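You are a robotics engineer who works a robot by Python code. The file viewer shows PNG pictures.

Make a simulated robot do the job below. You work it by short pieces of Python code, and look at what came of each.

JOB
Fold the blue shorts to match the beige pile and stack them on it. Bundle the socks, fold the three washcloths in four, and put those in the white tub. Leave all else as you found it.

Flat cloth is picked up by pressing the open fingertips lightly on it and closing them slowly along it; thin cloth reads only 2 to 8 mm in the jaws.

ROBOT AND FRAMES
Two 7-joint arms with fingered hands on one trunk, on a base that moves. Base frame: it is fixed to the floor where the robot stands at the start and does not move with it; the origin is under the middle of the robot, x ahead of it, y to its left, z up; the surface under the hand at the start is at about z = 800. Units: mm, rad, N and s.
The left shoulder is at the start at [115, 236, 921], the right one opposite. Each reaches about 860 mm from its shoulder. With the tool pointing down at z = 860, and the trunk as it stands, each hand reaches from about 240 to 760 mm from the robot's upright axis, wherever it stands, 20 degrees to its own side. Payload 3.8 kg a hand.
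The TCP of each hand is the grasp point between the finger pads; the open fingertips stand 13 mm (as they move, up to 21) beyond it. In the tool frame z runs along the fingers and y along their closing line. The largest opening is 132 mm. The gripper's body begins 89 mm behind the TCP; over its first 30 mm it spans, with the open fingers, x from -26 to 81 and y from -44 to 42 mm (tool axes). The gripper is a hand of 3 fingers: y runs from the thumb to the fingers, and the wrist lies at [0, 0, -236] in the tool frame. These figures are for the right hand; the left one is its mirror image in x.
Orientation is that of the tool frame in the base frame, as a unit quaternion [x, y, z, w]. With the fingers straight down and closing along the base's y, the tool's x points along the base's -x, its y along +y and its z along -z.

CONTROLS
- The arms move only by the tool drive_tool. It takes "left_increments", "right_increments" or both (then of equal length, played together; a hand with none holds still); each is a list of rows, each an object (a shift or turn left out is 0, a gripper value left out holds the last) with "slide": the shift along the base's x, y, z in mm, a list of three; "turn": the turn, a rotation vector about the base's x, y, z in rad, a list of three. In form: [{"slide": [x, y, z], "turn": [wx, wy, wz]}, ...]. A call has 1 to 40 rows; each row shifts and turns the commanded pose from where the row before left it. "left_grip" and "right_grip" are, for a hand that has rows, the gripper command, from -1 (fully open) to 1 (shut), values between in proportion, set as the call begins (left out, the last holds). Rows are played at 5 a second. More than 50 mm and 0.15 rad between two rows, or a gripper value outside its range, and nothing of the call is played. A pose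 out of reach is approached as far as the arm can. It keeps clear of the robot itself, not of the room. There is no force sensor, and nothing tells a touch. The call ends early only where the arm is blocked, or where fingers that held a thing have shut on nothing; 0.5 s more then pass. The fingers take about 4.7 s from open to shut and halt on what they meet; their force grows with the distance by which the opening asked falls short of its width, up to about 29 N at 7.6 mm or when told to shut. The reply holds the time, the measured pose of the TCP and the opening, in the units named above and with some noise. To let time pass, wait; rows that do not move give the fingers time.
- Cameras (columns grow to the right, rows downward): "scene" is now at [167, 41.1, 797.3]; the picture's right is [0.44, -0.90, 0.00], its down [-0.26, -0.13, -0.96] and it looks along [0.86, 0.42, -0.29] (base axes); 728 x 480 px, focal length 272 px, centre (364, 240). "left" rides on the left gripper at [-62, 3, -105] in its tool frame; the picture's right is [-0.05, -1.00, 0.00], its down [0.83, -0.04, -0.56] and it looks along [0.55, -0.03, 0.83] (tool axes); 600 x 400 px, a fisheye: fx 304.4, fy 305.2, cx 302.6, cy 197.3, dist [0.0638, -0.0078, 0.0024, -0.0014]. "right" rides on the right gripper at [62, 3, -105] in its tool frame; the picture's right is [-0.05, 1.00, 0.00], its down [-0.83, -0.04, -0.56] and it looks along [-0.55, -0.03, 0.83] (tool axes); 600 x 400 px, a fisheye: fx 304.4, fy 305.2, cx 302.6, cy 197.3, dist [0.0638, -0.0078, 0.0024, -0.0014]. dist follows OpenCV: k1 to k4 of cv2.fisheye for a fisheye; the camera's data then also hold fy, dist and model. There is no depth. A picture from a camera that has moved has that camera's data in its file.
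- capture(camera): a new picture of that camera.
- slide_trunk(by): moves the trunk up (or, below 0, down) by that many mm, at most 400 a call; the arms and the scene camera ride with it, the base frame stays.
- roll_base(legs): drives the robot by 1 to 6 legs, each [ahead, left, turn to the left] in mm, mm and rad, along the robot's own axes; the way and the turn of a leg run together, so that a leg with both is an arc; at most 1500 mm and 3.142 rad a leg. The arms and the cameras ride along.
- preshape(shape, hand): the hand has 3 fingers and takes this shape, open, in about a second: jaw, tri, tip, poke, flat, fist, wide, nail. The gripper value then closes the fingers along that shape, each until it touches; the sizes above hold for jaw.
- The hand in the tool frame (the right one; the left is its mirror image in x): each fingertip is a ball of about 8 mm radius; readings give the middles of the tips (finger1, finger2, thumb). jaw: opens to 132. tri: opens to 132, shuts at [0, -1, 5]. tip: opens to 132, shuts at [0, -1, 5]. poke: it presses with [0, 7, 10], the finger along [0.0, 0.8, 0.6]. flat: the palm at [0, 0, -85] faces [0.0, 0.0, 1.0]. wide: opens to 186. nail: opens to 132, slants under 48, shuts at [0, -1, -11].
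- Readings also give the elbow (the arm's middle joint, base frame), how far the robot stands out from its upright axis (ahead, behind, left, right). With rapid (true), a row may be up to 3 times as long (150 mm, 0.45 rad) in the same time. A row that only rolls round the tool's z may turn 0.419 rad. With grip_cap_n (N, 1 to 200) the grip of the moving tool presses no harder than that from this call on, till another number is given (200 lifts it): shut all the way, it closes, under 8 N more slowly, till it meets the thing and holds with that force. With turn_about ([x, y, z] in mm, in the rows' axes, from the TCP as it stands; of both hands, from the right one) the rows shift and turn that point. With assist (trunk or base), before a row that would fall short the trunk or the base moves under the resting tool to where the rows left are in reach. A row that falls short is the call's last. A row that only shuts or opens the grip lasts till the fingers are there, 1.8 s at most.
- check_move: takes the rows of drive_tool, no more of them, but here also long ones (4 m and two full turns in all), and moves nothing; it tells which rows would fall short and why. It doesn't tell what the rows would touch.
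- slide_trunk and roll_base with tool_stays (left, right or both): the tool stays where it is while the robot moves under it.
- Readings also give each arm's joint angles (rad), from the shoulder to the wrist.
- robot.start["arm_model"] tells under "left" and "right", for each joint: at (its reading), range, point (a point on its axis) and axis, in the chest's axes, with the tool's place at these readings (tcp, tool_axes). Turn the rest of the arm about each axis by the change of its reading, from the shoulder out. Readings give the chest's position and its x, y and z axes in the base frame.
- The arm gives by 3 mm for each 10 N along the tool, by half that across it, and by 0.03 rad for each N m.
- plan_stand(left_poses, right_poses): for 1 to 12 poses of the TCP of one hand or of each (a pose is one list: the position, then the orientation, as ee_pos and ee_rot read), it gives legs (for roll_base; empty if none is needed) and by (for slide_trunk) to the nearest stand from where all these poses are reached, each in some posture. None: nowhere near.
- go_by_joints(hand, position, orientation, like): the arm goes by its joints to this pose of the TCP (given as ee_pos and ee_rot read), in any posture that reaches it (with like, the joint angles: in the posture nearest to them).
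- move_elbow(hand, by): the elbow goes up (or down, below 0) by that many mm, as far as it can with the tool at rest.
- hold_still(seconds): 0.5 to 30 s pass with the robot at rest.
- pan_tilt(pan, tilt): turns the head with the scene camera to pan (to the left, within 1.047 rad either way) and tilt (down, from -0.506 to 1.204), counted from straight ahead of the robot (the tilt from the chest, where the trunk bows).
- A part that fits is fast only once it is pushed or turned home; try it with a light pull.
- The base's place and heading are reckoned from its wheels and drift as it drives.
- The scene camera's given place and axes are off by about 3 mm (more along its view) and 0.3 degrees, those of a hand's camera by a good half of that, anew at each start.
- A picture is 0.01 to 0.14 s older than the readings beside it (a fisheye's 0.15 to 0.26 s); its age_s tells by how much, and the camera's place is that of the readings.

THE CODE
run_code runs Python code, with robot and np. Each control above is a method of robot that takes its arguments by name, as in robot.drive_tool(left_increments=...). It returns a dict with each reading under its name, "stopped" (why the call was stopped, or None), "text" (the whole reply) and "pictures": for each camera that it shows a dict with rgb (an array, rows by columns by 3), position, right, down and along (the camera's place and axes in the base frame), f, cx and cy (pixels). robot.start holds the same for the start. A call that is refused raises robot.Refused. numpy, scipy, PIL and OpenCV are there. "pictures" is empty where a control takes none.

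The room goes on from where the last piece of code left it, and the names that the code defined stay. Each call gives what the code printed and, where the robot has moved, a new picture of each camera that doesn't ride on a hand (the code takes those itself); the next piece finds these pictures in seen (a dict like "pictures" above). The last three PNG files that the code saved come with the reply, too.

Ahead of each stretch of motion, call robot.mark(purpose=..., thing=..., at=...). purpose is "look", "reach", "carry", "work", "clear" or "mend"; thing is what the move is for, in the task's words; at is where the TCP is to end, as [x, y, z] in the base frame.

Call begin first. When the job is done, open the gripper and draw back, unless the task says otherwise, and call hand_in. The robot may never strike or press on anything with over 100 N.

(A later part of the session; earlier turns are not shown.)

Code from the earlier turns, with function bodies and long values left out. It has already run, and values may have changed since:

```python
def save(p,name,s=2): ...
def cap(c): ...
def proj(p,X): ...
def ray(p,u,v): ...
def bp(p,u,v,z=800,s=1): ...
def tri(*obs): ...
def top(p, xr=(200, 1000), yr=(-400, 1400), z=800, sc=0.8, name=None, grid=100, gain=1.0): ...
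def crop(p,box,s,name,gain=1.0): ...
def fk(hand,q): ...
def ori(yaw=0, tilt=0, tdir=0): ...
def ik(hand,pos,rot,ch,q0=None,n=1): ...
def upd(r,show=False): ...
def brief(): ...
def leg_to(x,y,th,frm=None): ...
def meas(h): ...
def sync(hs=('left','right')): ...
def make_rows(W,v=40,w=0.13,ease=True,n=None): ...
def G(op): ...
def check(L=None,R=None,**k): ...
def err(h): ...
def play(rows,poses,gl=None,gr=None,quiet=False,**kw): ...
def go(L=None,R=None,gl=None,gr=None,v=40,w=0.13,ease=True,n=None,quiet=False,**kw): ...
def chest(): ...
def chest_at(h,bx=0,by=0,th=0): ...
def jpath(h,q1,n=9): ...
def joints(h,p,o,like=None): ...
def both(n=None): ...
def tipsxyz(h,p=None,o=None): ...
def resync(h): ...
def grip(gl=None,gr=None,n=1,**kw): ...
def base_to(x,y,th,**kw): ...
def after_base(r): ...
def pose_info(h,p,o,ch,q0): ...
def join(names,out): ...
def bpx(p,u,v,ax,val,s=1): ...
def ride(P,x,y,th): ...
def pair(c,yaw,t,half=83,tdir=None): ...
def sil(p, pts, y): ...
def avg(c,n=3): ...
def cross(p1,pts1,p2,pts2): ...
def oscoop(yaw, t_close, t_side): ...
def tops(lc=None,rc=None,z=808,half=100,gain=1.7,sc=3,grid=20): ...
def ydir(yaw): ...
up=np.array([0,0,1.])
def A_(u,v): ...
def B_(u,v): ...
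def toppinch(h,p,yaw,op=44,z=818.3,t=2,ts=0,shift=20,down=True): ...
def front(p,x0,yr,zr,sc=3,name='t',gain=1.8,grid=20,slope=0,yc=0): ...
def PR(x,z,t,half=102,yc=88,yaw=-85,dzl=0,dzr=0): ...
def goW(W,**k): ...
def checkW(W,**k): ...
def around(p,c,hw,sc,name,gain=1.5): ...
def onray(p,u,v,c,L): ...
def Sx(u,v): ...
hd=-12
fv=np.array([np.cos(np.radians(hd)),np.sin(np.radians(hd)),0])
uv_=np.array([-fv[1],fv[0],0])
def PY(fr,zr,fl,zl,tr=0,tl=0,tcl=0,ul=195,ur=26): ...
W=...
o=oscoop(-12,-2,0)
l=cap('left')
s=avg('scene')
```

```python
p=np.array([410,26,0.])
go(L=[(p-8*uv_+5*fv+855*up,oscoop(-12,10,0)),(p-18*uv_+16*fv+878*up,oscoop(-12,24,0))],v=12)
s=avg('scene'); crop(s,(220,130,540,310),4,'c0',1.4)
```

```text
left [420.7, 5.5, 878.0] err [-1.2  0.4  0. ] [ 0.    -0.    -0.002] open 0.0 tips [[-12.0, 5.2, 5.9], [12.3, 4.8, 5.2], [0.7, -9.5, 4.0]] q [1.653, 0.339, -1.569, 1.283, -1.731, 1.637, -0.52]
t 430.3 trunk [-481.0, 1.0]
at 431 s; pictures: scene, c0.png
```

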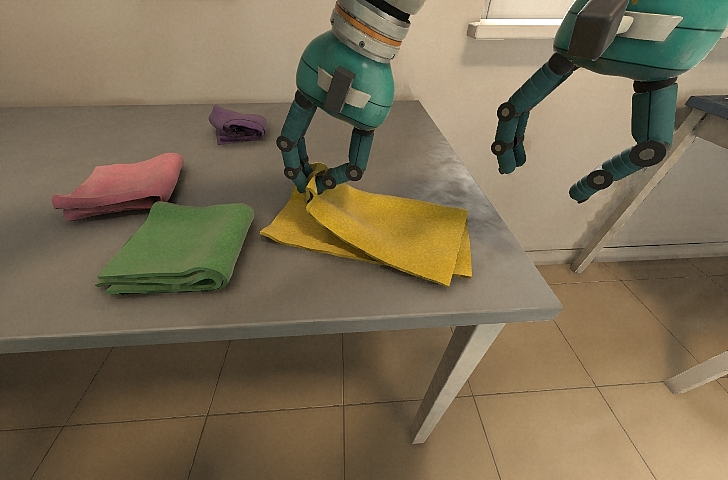

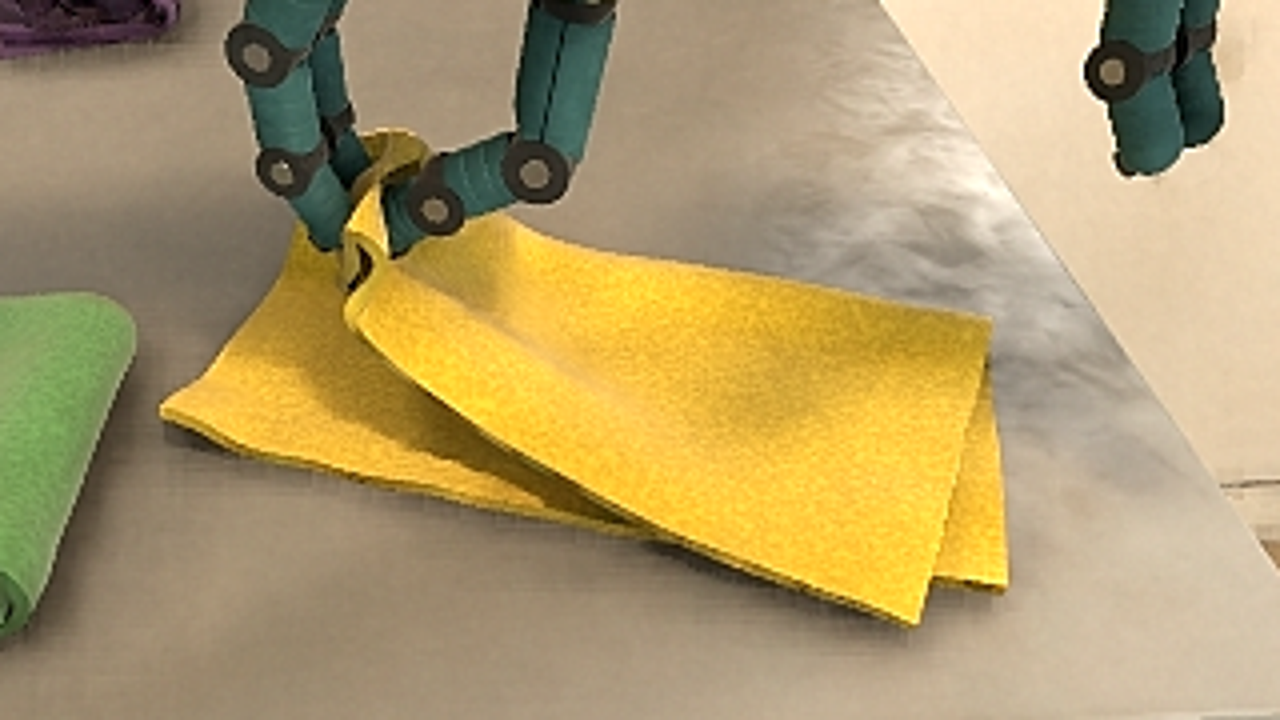

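```python
c=bp(s,449.1,285.9,808)+[2,9,0]; print(c)
o=oscoop(hd,20,0)
def tcp_for_thumb(pt,o,tip=(0,-34.5,4.2)): return np.array(pt,float)-o.apply(np.array(tip))
t0=c+8*uv_+8*fv; t0[2]=845
robot.mark(purpose="mend", thing="yellow washcloth", at=tcp_for_thumb([t0[0],t0[1],816],o).tolist())
R=[((340,-160,885),oscoop(-25,14,0)),(tcp_for_thumb(t0,o),o)]
r=check(R=R,v=25)
if 'every row' in r['text']:
    go(R=R,v=25)
    r=cap('right'); top(r,xr=(270,430),yr=(-220,-40),z=808,sc=5,grid=20,name='t',gain=1.5); print(tipsxyz('right'))
```

```text
[ 313.30039339 -138.03022661  808.        ]
8 rows: every row is in reach
right fingertips at the last pose, as now bent (base frame): [[323.0, -67.0, 867.0], [347.0, -72.0, 867.0], [322.0, -132.0, 845.0]]
right [328.3, -101.5, 861.2] err [-0.9  0.1  0.5] [ 0.001 -0.001 -0.002] open 51.1 tips [[12.2, 32.1, 5.1], [-12.1, 33.1, 4.9], [0.5, -35.0, 4.4]] q [1.456, 0.96, -1.553, 2.049, 1.347, -0.901, 0.115]
t 432.9 trunk [-481.0, 1.0]
[[ 323.1  -67.7  867.4]
 [ 347.   -72.   868. ]
 [ 321.2 -132.1  845.1]]
at 433 s; pictures: scene, t.png
```

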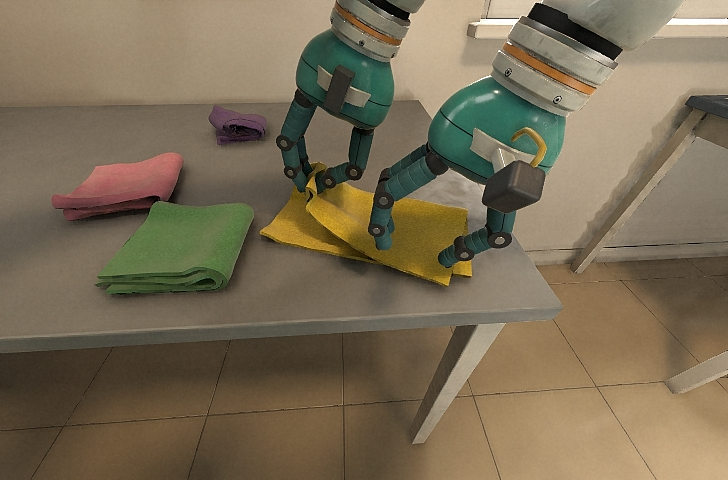

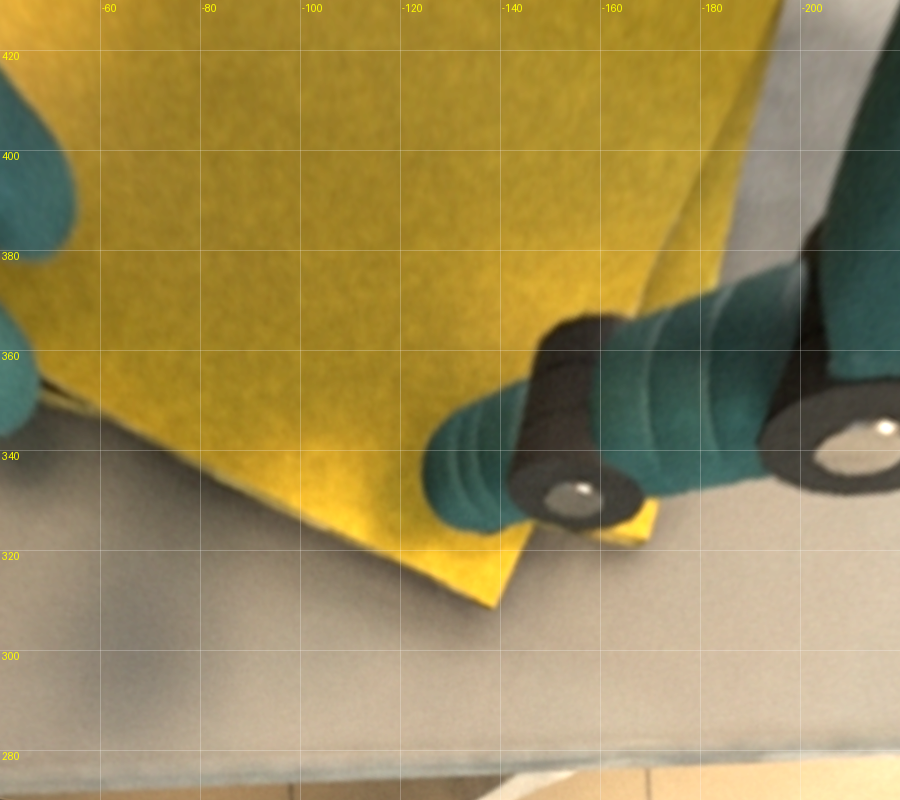

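```python
o=oscoop(hd,14,0); t0=np.array([317.5,-132,816.3])
go(R=[(tcp_for_thumb(t0,o),o)],v=8)
t1=t0-28*uv_+3*fv
go(R=[(tcp_for_thumb(t1,o),o)],v=7)
s=avg('scene'); crop(s,(220,130,540,310),4,'c0',1.4)
r=cap('right'); top(r,xr=(270,470),yr=(-220,-40),z=808,sc=4,grid=20,name='t',gain=1.5)
```

```text
right [323.2, -100.7, 828.8] err [-1.  -0.4  0.1] [ 0.002  0.004 -0.004] open 51.1 tips [[12.2, 32.1, 5.1], [-12.1, 33.1, 4.9], [0.8, -33.9, 4.1]] q [1.449, 0.862, -1.597, 1.981, 1.319, -0.972, 0.15]
t 434.6 trunk [-481.0, 1.0]
right [320.1, -128.0, 828.5] err [-1.3  0.3 -0.2] [ 0.002  0.004 -0.004] open 50.4 tips [[12.2, 32.1, 5.1], [-12.1, 33.1, 4.9], [0.2, -35.7, 4.4]] q [1.428, 0.942, -1.602, 2.026, 1.316, -0.955, 0.11]
t 436.2 trunk [-481.0, 1.0]
at 436 s; pictures: scene, c0.png, t.png
```

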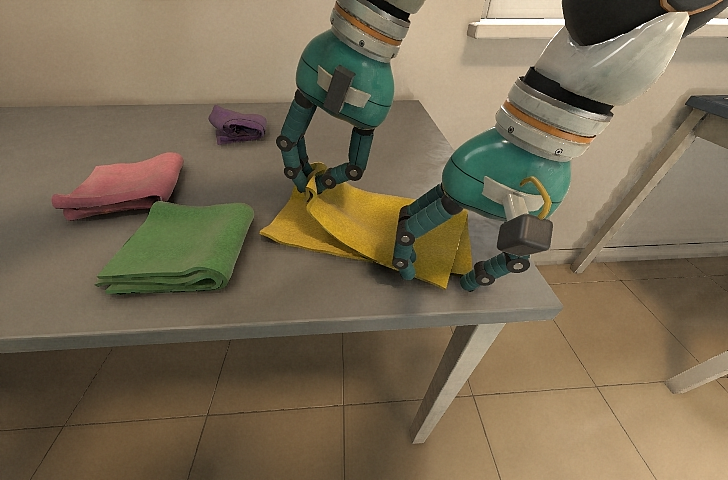

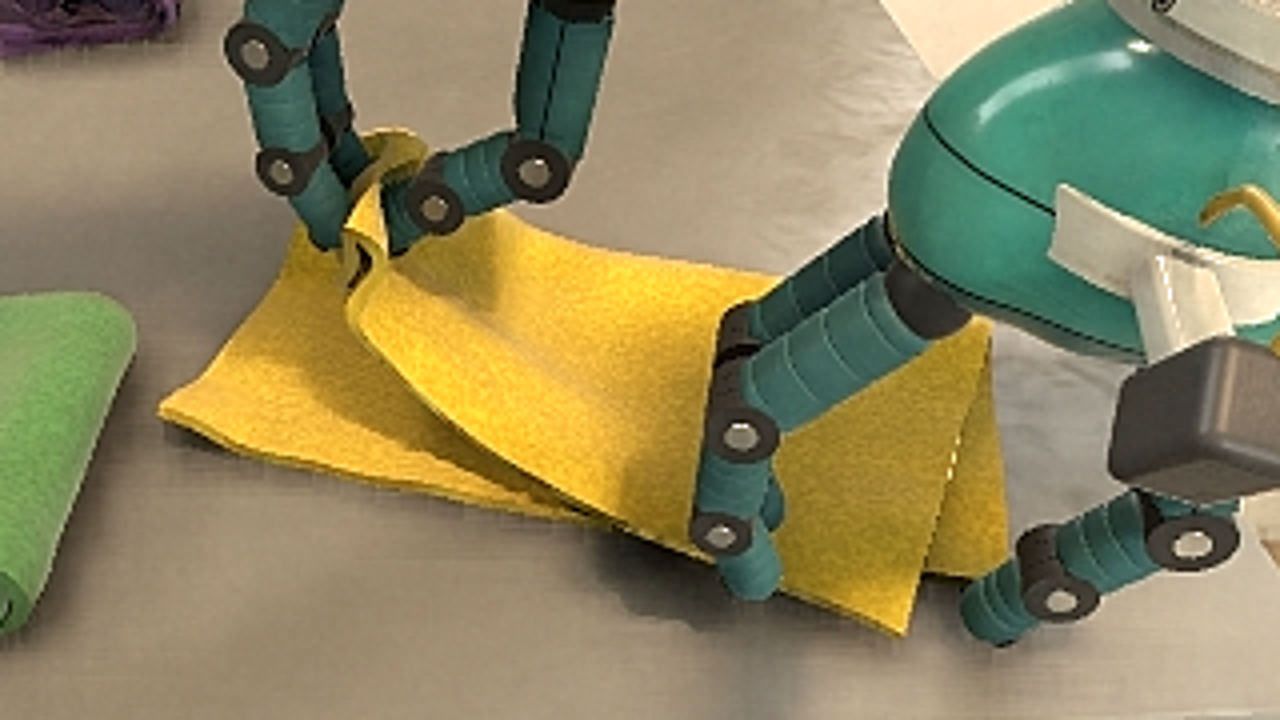

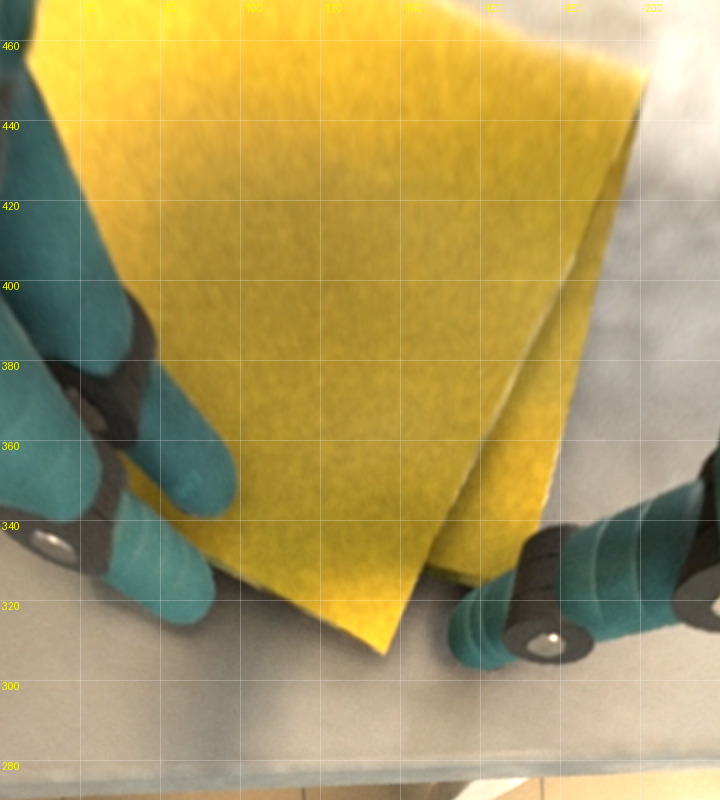

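```python
t0=np.array([319,-127,814.4])
go(R=[(tcp_for_thumb(t1+12*up,o),o),(tcp_for_thumb(t0+14*up,o),o),(tcp_for_thumb(t0,o),o)],v=9)
t1=t0-31*uv_+3*fv
go(R=[(tcp_for_thumb(t1,o),o)],v=7)
s=avg('scene'); crop(s,(220,130,540,310),4,'c0',1.4)
r=cap('right'); top(r,xr=(270,470),yr=(-220,-40),z=808,sc=4,grid=20,name='t',gain=1.5)
```

```text
right [324.2, -95.5, 828.2] err [-1.5 -0.2  1.4] [ 0.002  0.004 -0.004] open 50.4 tips [[12.2, 32.1, 5.1], [-12.1, 33.1, 4.9], [-0.4, -34.1, 3.9]] q [1.456, 0.845, -1.604, 1.965, 1.323, -0.967, 0.154]
t 438.3 trunk [-481.0, 1.0]
right [321.4, -125.3, 827.7] err [-0.8  0.9  0.9] [ 0.002  0.004 -0.004] open 48.5 tips [[12.2, 32.1, 5.1], [-12.1, 33.1, 4.9], [-0.6, -32.2, 4.0]] q [1.433, 0.932, -1.609, 2.016, 1.318, -0.949, 0.112]
t 440.2 trunk [-481.0, 1.0]
at 441 s; pictures: scene, c0.png, t.png
```

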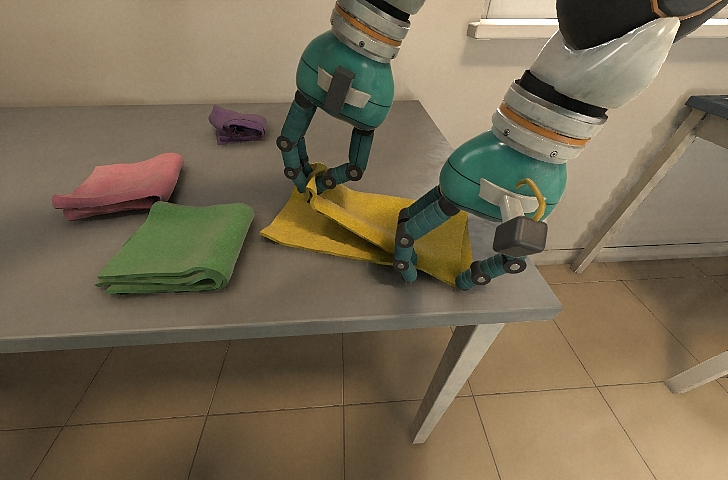

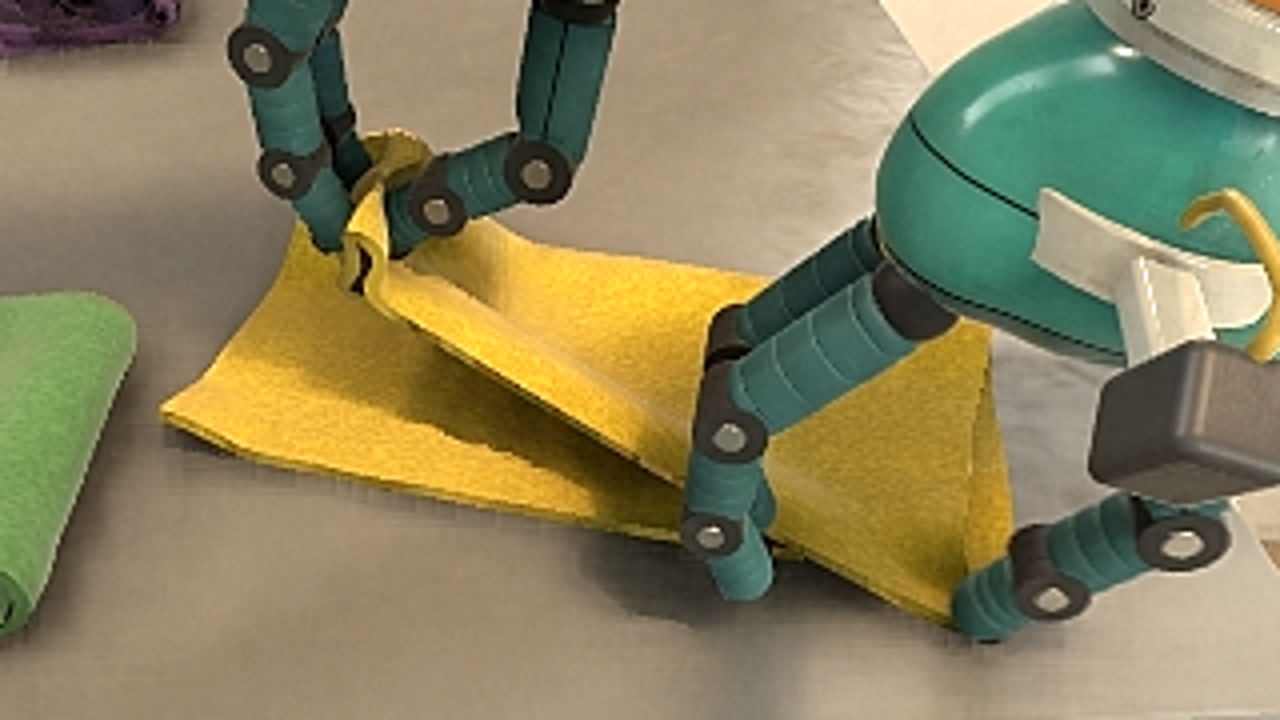

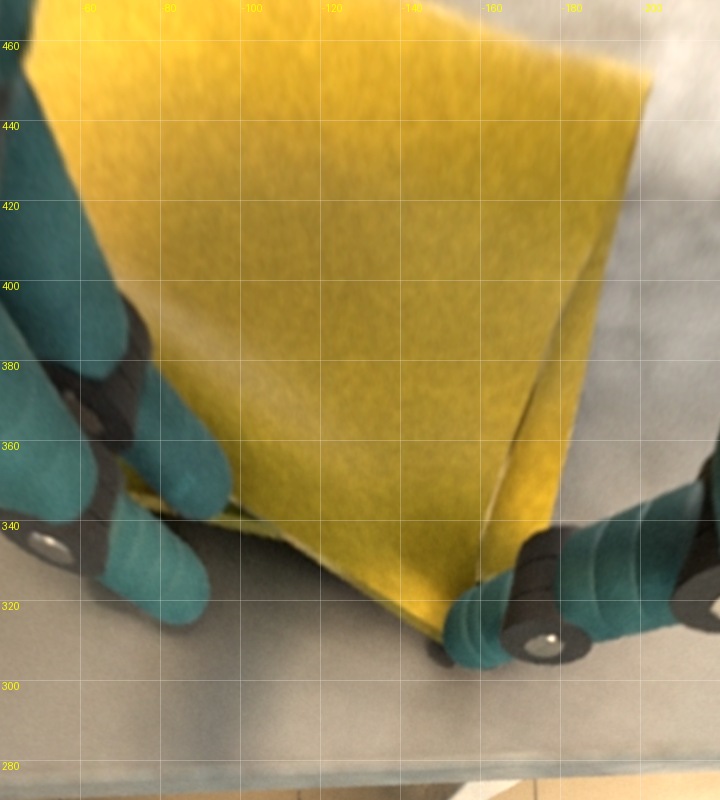

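```python
t2=t1-12*uv_+2*fv
pl=p-24*uv_+6*fv+862*up
go(L=[(pl,oscoop(-12,24,0))],R=[(tcp_for_thumb(t2,o),o)],v=5)
go(L=[(pl+3*up,oscoop(-12,20,0))],gl=58,n=9,ease=False,quiet=True)
go(L=[(pl+35*up+10*uv_,oscoop(-12,8,0))],R=[(tcp_for_thumb(t2+30*up,o),o)],v=12)
s=avg('scene'); crop(s,(220,130,540,310),4,'c0',1.4)
l,r=tops(lc=(440,0),rc=(390,-130),half=110,gain=1.5,z=810)
```

```text
left [410.2, 1.8, 861.4] err [-0.7  0.5 -0.6] [-0.002 -0.    -0.002] open 0.0 tips [[-12.0, 5.2, 5.9], [12.3, 4.8, 5.2], [0.7, -9.5, 4.0]] q [1.641, 0.326, -1.6, 1.306, -1.731, 1.607, -0.48]
right [320.5, -138.1, 827.1] err [-1.2  0.3  0.3] [ 0.002  0.004 -0.004] open 49.2 tips [[12.2, 32.1, 5.1], [-12.1, 33.1, 4.9], [0.0, -34.6, 3.9]] q [1.424, 0.97, -1.613, 2.032, 1.319, -0.941, 0.089]
t 442.8 trunk [-481.0, 1.0]
left [412.1, 11.4, 895.9] err [-0.9  0.3 -1.1] [ 0.001 -0.003 -0.004] open 58.1 tips [[-11.6, 37.2, 5.1], [11.8, 36.8, 4.8], [-0.5, -37.6, 3.4]] q [1.609, 0.559, -1.461, 1.484, -1.642, 1.487, -0.555]
right [320.1, -138.4, 856.9] err [-1.6 -0.   0.1] [ 0.002  0.004 -0.004] open 49.4 tips [[12.2, 32.1, 5.1], [-12.1, 33.1, 4.9], [0.0, -34.6, 3.9]] q [1.47, 1.005, -1.58, 2.073, 1.381, -0.981, 0.084]
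t 446.4 trunk [-481.0, 1.0]
at 446 s; pictures: scene, c0.png, j.png
```

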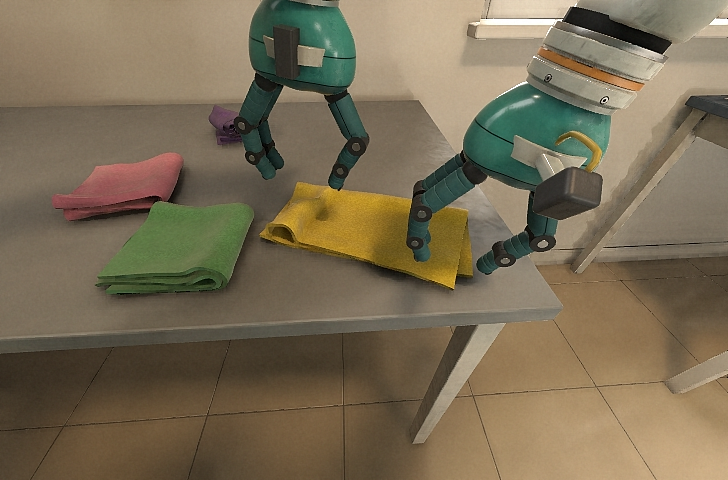

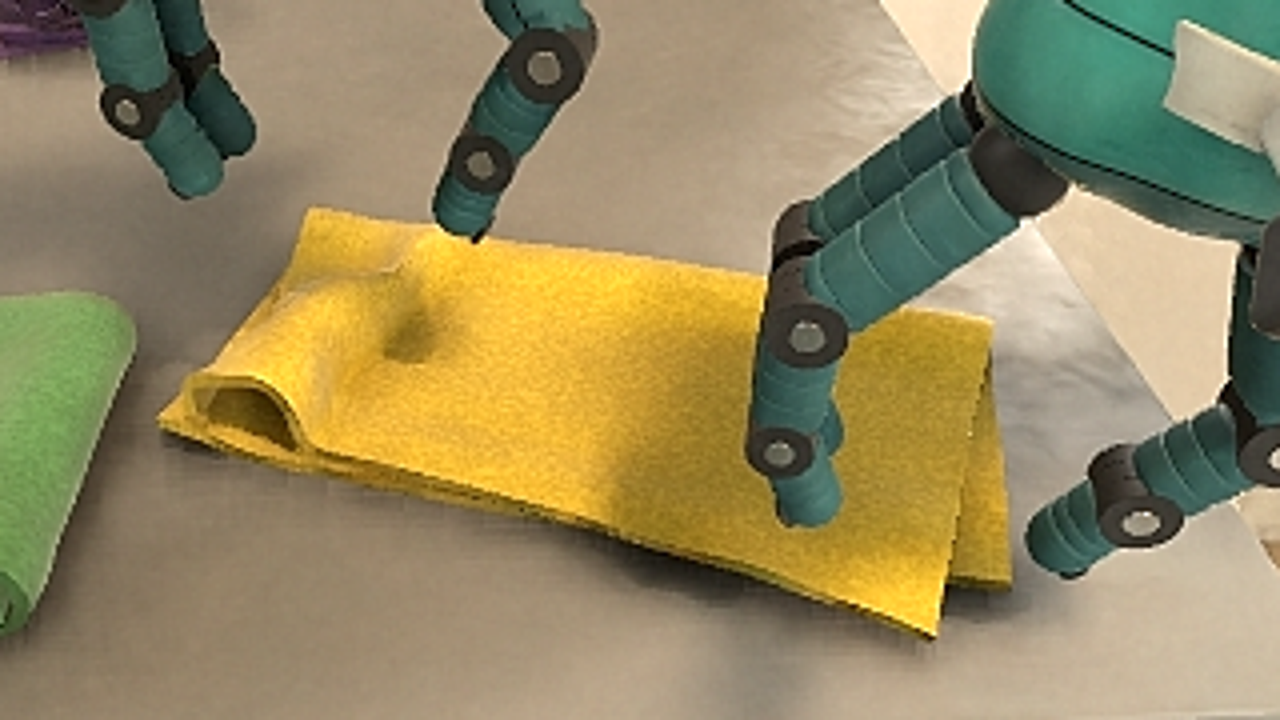

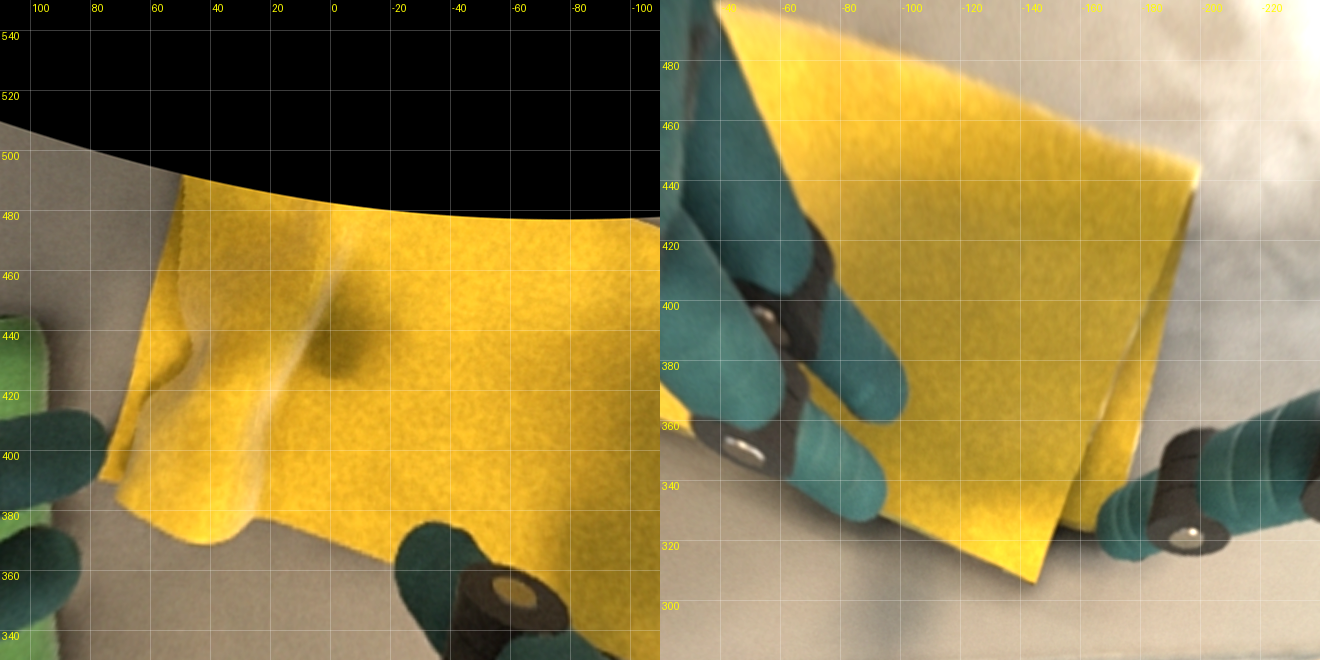

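```python
yw=-16.5; yd=ydir(yw)
p0=np.array([380.,-183,0])+23*yd; p0[2]=819.5
robot.mark(purpose="reach", thing="yellow washcloth", at=p0.tolist())
L=[((410,100,935),oscoop(-12,3,0)),((400,330,960),oscoop(-12,0,0))]
R=[((352,-150,858),oscoop(-14,10,0)),(p0+28*up,oscoop(yw,6.5,0))]
r=check(L=L,R=R,v=35)
if 'every row' in r['text']:
    go(L=L,R=R,gr=51,v=35)
    r=cap('right'); top(r,xr=(290,470),yr=(-240,-60),z=808,sc=4.5,grid=20,name='t',gain=1.5); print(tipsxyz('right'))
```

```text
12 rows: every row is in reach
left fingertips at the last pose, as now bent (base frame): [[419.0, 364.0, 954.0], [395.0, 369.0, 954.0], [392.0, 293.0, 955.0]]
right fingertips at the last pose, as now bent (base frame): [[384.0, -126.0, 847.0], [407.0, -133.0, 847.0], [376.0, -193.0, 840.0]]
left [398.8, 329.9, 959.1] err [-1.2 -0.1 -0.9] [-0.002 -0.004 -0.001] open 58.1 tips [[-11.6, 37.2, 5.1], [11.8, 36.8, 4.8], [-0.5, -37.6, 3.4]] q [1.429, 1.379, -1.337, 1.641, -1.44, 1.419, -1.246]
right [385.3, -161.1, 847.7] err [-1.2 -0.2  0.2] [-0.    -0.002  0.   ] open 50.2 tips [[12.2, 32.1, 5.1], [-12.1, 33.1, 4.9], [0.0, -34.6, 3.9]] q [1.513, 0.908, -1.604, 1.789, 1.515, -1.08, -0.051]
t 449.8 trunk [-481.0, 1.0]
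[[ 382.8 -126.5  846.2]
 [ 406.4 -132.5  846.6]
 [ 375.7 -193.6  839.9]]
at 450 s; pictures: scene, t.png
```

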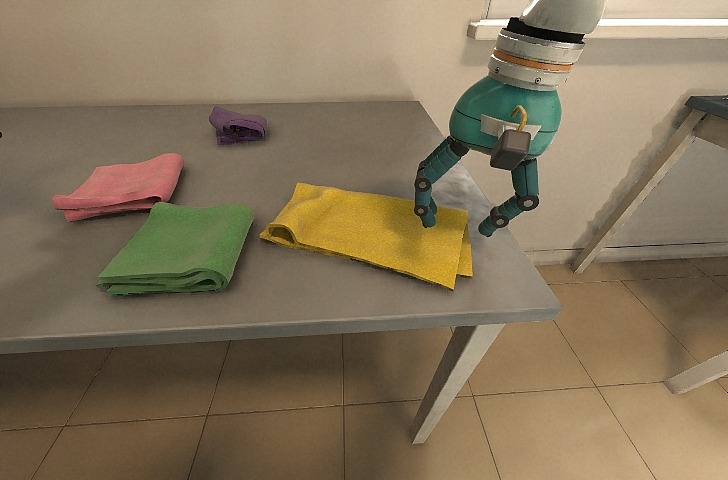

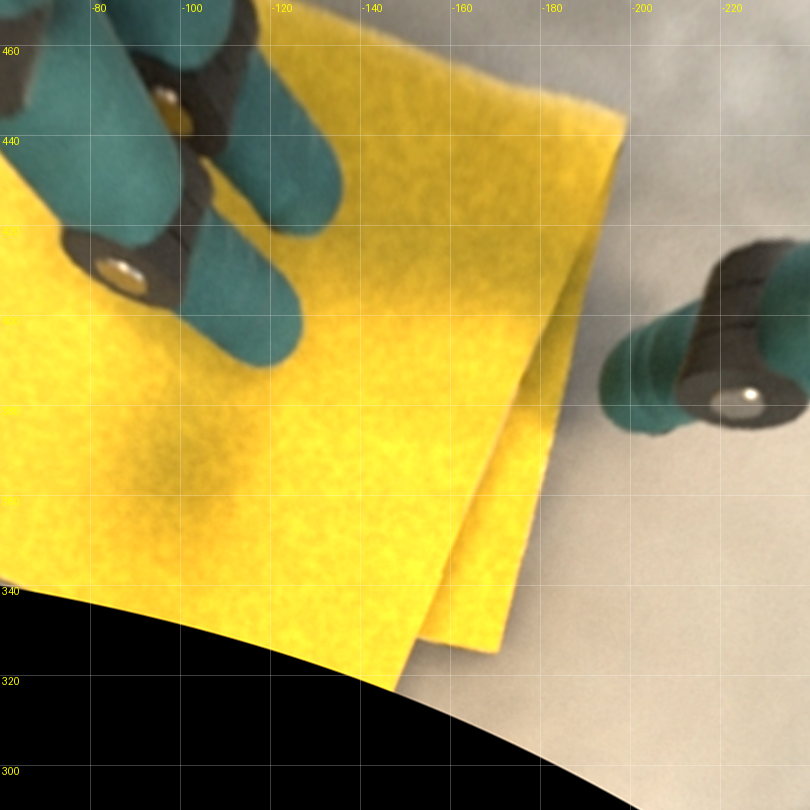

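```python
go(R=[(p0,oscoop(yw,6.5,0))],v=9)
robot.mark(purpose="work", thing="yellow washcloth", at=(p0+181*yd+30*up).tolist())
go(R=[(p0+12*yd,oscoop(yw,10,0)),(p0+23*yd+[0,0,-0.3],oscoop(yw,16,0))],gr=0,n=9,ease=False)
grip(gr=0,n=2)
r=cap('right'); save(r,'right')
```

```text
right [385.5, -160.9, 821.3] err [-1.   0.   1.8] [-0.    -0.002 -0.002] open 50.2 tips [[12.2, 32.1, 5.1], [-12.1, 33.1, 4.9], [0.0, -34.6, 3.9]] q [1.468, 0.876, -1.618, 1.752, 1.473, -1.049, -0.052]
t 451.1 trunk [-481.0, 1.0]
right [392.8, -138.4, 823.2] err [-0.3  0.5  4. ] [ 0.001  0.002 -0.001] open 5.5 tips [[12.2, 9.9, 6.4], [-12.1, 7.8, 6.3], [0.8, -16.1, 5.0]] q [1.405, 0.911, -1.564, 1.768, 1.456, -0.911, -0.084]
t 453.3 trunk [-481.0, 1.0]
right [392.8, -137.8, 822.3] err [-0.3  1.1  3.1] [ 0.003  0.002 -0.001] open 5.3 [[11.6, 6.8, 5.7], [-11.6, 5.3, 4.9], [-0.1, -13.1, 4.0]]
t 453.9
at 454 s; pictures: scene, right.png
```

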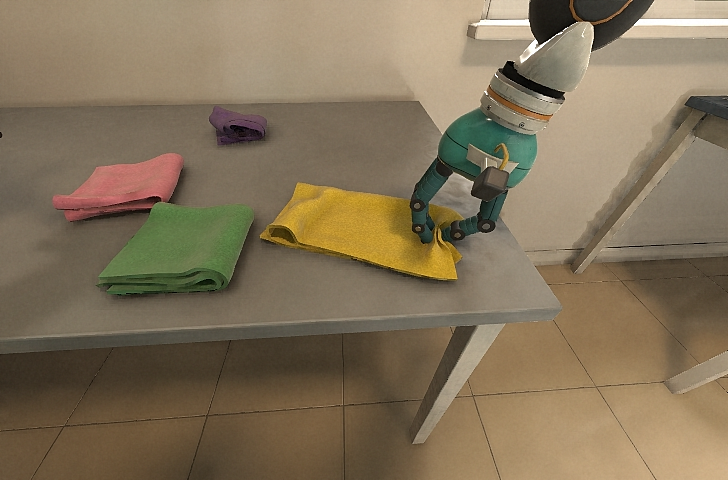

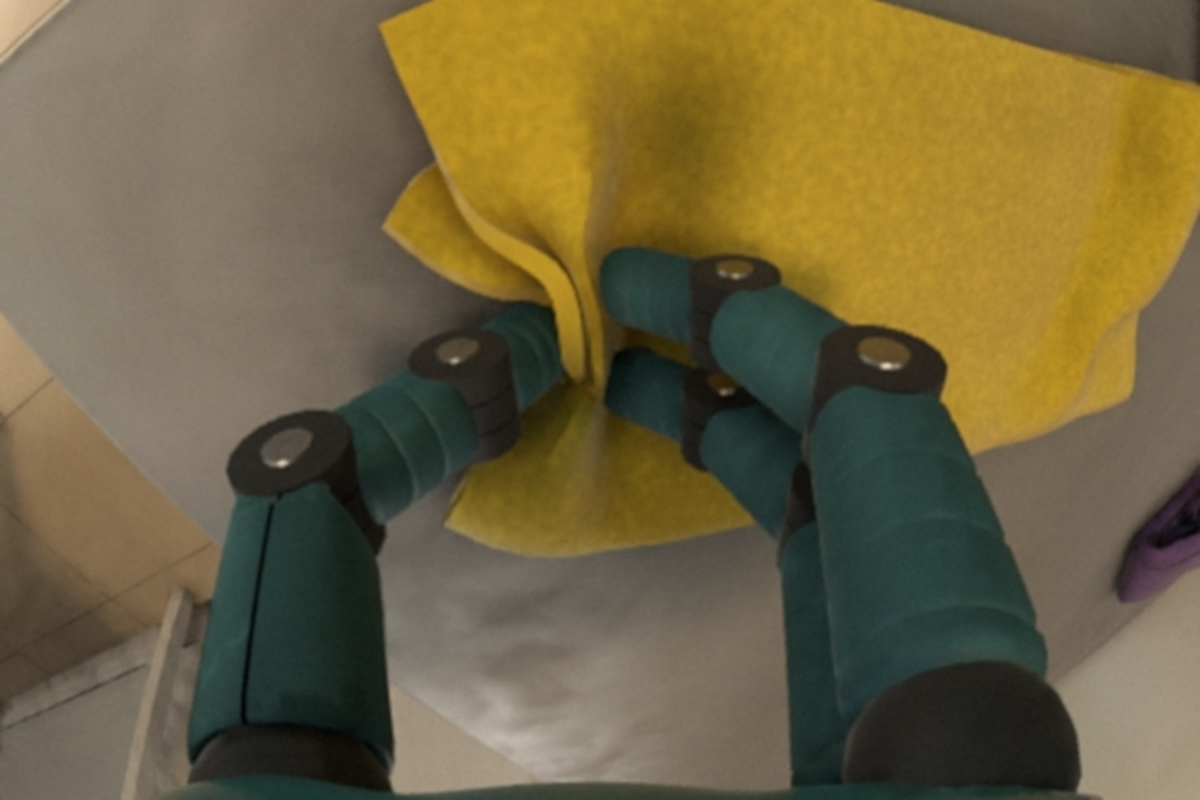

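```python
P=p0+23*yd; P[2]=0; fx=np.array([yd[1],-yd[0],0])
R=[(P+8*yd+845*up,oscoop(yw,10,0)),(P+40*yd+874*up+2*fx,oscoop(yw,0,0)),(P+86*yd+892*up+4*fx,oscoop(yw,-10,0)),(P+131*yd+878*up+6*fx,oscoop(yw,-20,0)),(P+157*yd+853*up+7*fx,oscoop(yw,-26,0))]
r=check(R=R,v=17)
if 'every row' in r['text']:
    go(R=R,v=17)
    s=avg('scene'); crop(s,(230,120,430,290),5,'c',1.4)
    r=cap('right'); save(r,'right'); top(r,xr=(330,550),yr=(-110,110),z=812,sc=4,grid=20,name='t',gain=1.5)
```

```text
14 rows: right hand would fall short: row 12, 13, 14 (row 12: the arm is stretched; short by 4.0 mm and 0.017 rad; the last pose is in reach with the trunk moved by -50.0 mm; with assist the robot looks for a place from which the rows are in reach)
right fingertips at the last pose, as now bent (base frame): [[433.0, 17.0, 846.0], [456.0, 9.0, 846.0], [439.0, -4.0, 856.0]]
at 454 s; pictures: scene
```

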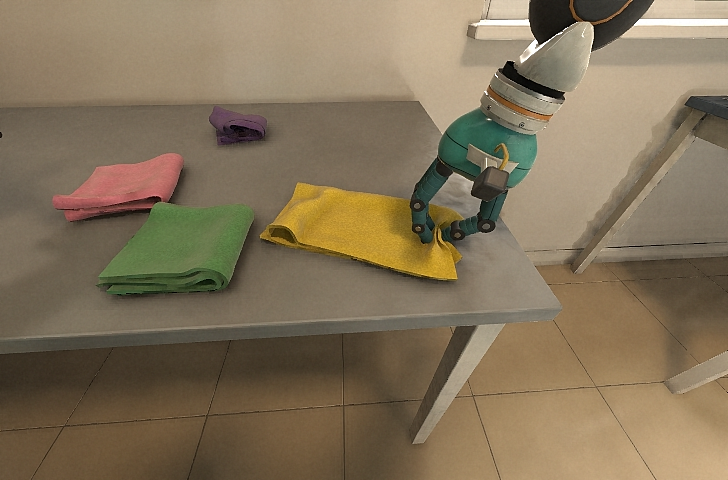

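```python
R=[(P+8*yd+845*up,oscoop(yw,10,0)),(P+40*yd+874*up+2*fx,oscoop(yw,0,1)),(P+86*yd+892*up+4*fx,oscoop(yw,-8,3)),(P+131*yd+878*up+6*fx,oscoop(yw,-16,5)),(P+157*yd+853*up+7*fx,oscoop(yw,-20,6))]
r=check(R=R,v=17)
if 'every row' in r['text']:
    go(R=R,v=17)
    s=avg('scene'); crop(s,(230,120,430,290),5,'c',1.4)
    r=cap('right'); save(r,'right'); top(r,xr=(330,550),yr=(-110,110),z=812,sc=4,grid=20,name='t',gain=1.5)
```

```text
14 rows: every row is in reach
right fingertips at the last pose, as now bent (base frame): [[434.0, 17.0, 845.0], [457.0, 10.0, 848.0], [439.0, -5.0, 854.0]]
right [442.5, 9.5, 853.8] err [-1.9 -0.2  0.8] [0.    0.001 0.002] open 5.0 tips [[11.9, 4.9, 4.7], [-11.7, 4.9, 3.6], [-0.1, -13.1, 4.0]] q [1.689, -0.141, -1.672, 0.41, 1.632, -1.59, -0.351]
t 457.1 trunk [-481.0, 1.0]
at 457 s; pictures: scene, c.png, right.png, t.png
```

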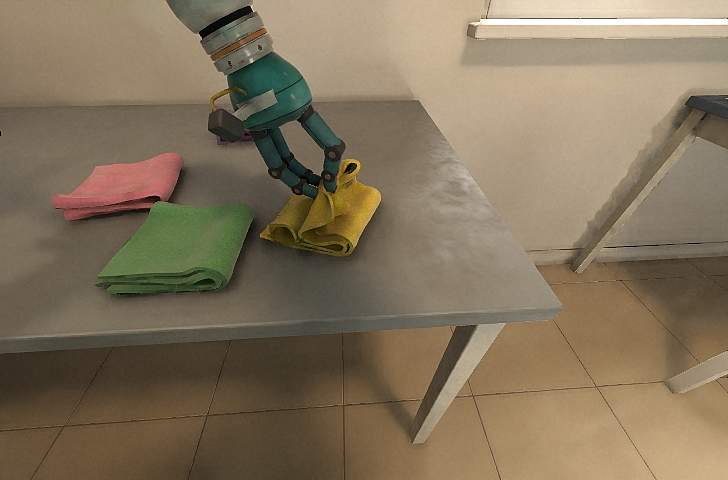

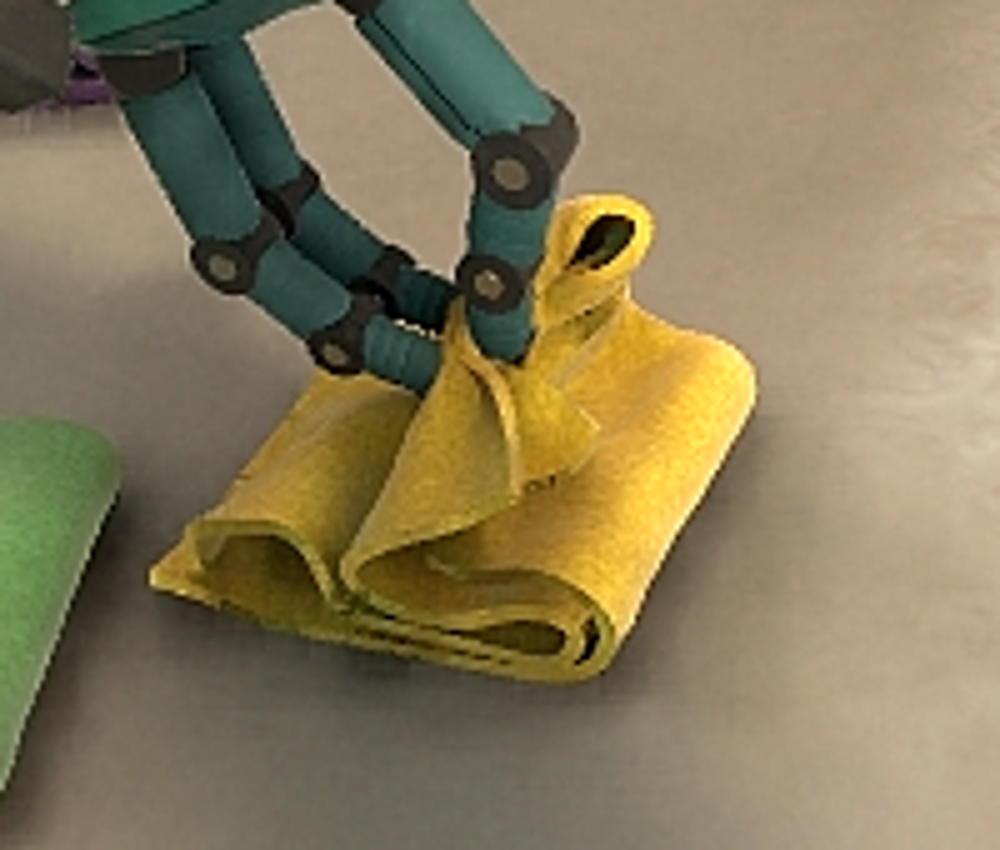

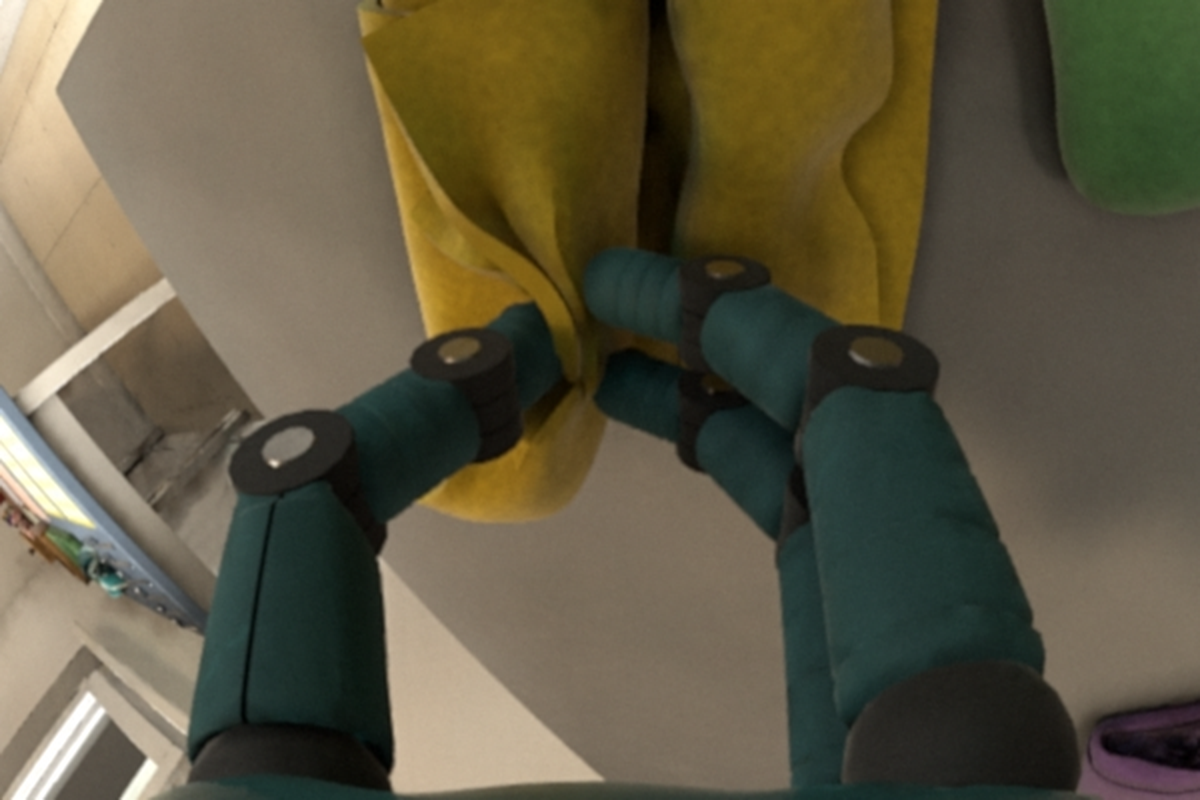

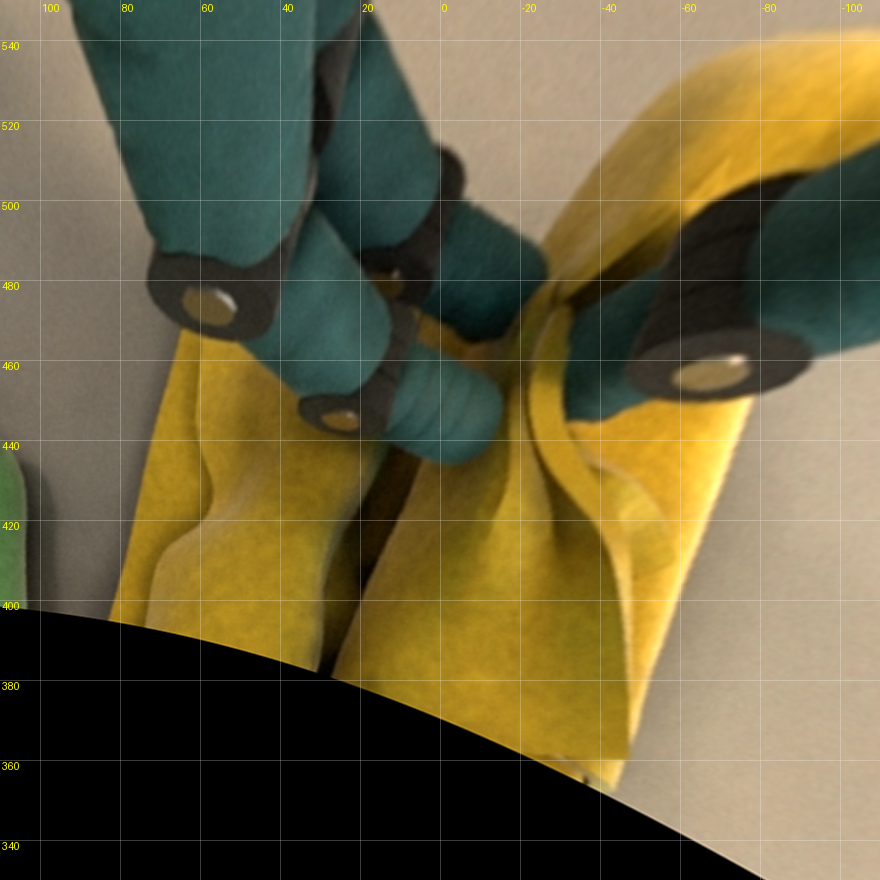

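```python
Q=P+7*fx
R1=[(Q+183*yd+856*up,oscoop(yw,6,3))]
R2=[(Q+215*yd+857*up,oscoop(yw,14,2)),(Q+248*yd+855*up,oscoop(yw,17,2)),(Q+254*yd+895*up,oscoop(yw,18,2))]
r=check(R=R1+R2,v=12)
if 'every row' in r['text']:
    go(R=R1,gr=50,n=8,ease=False,quiet=True)
    go(R=R2,v=12)
    s=avg('scene'); crop(s,(230,120,430,290),5,'c',1.4)
    r=cap('right'); save(r,'right'); top(r,xr=(330,550),yr=(-110,130),z=820,sc=4,grid=20,name='t',gain=1.5)
```

```text
14 rows: every row is in reach
right fingertips at the last pose, as now bent (base frame): [[461.0, 112.0, 893.0], [484.0, 105.0, 893.0], [468.0, 91.0, 887.0]]
right [470.6, 101.9, 896.4] err [-1.3 -0.8  1.4] [ 0.001 -0.003 -0.003] open 51.4 tips [[12.3, 33.4, 5.1], [-12.1, 32.6, 4.8], [-0.7, -33.9, 4.2]] q [1.662, 0.222, -1.457, 0.981, 1.639, -1.07, -0.176]
t 461.9 trunk [-481.0, 1.0]
at 462 s; pictures: scene, c.png, right.png, t.png
```

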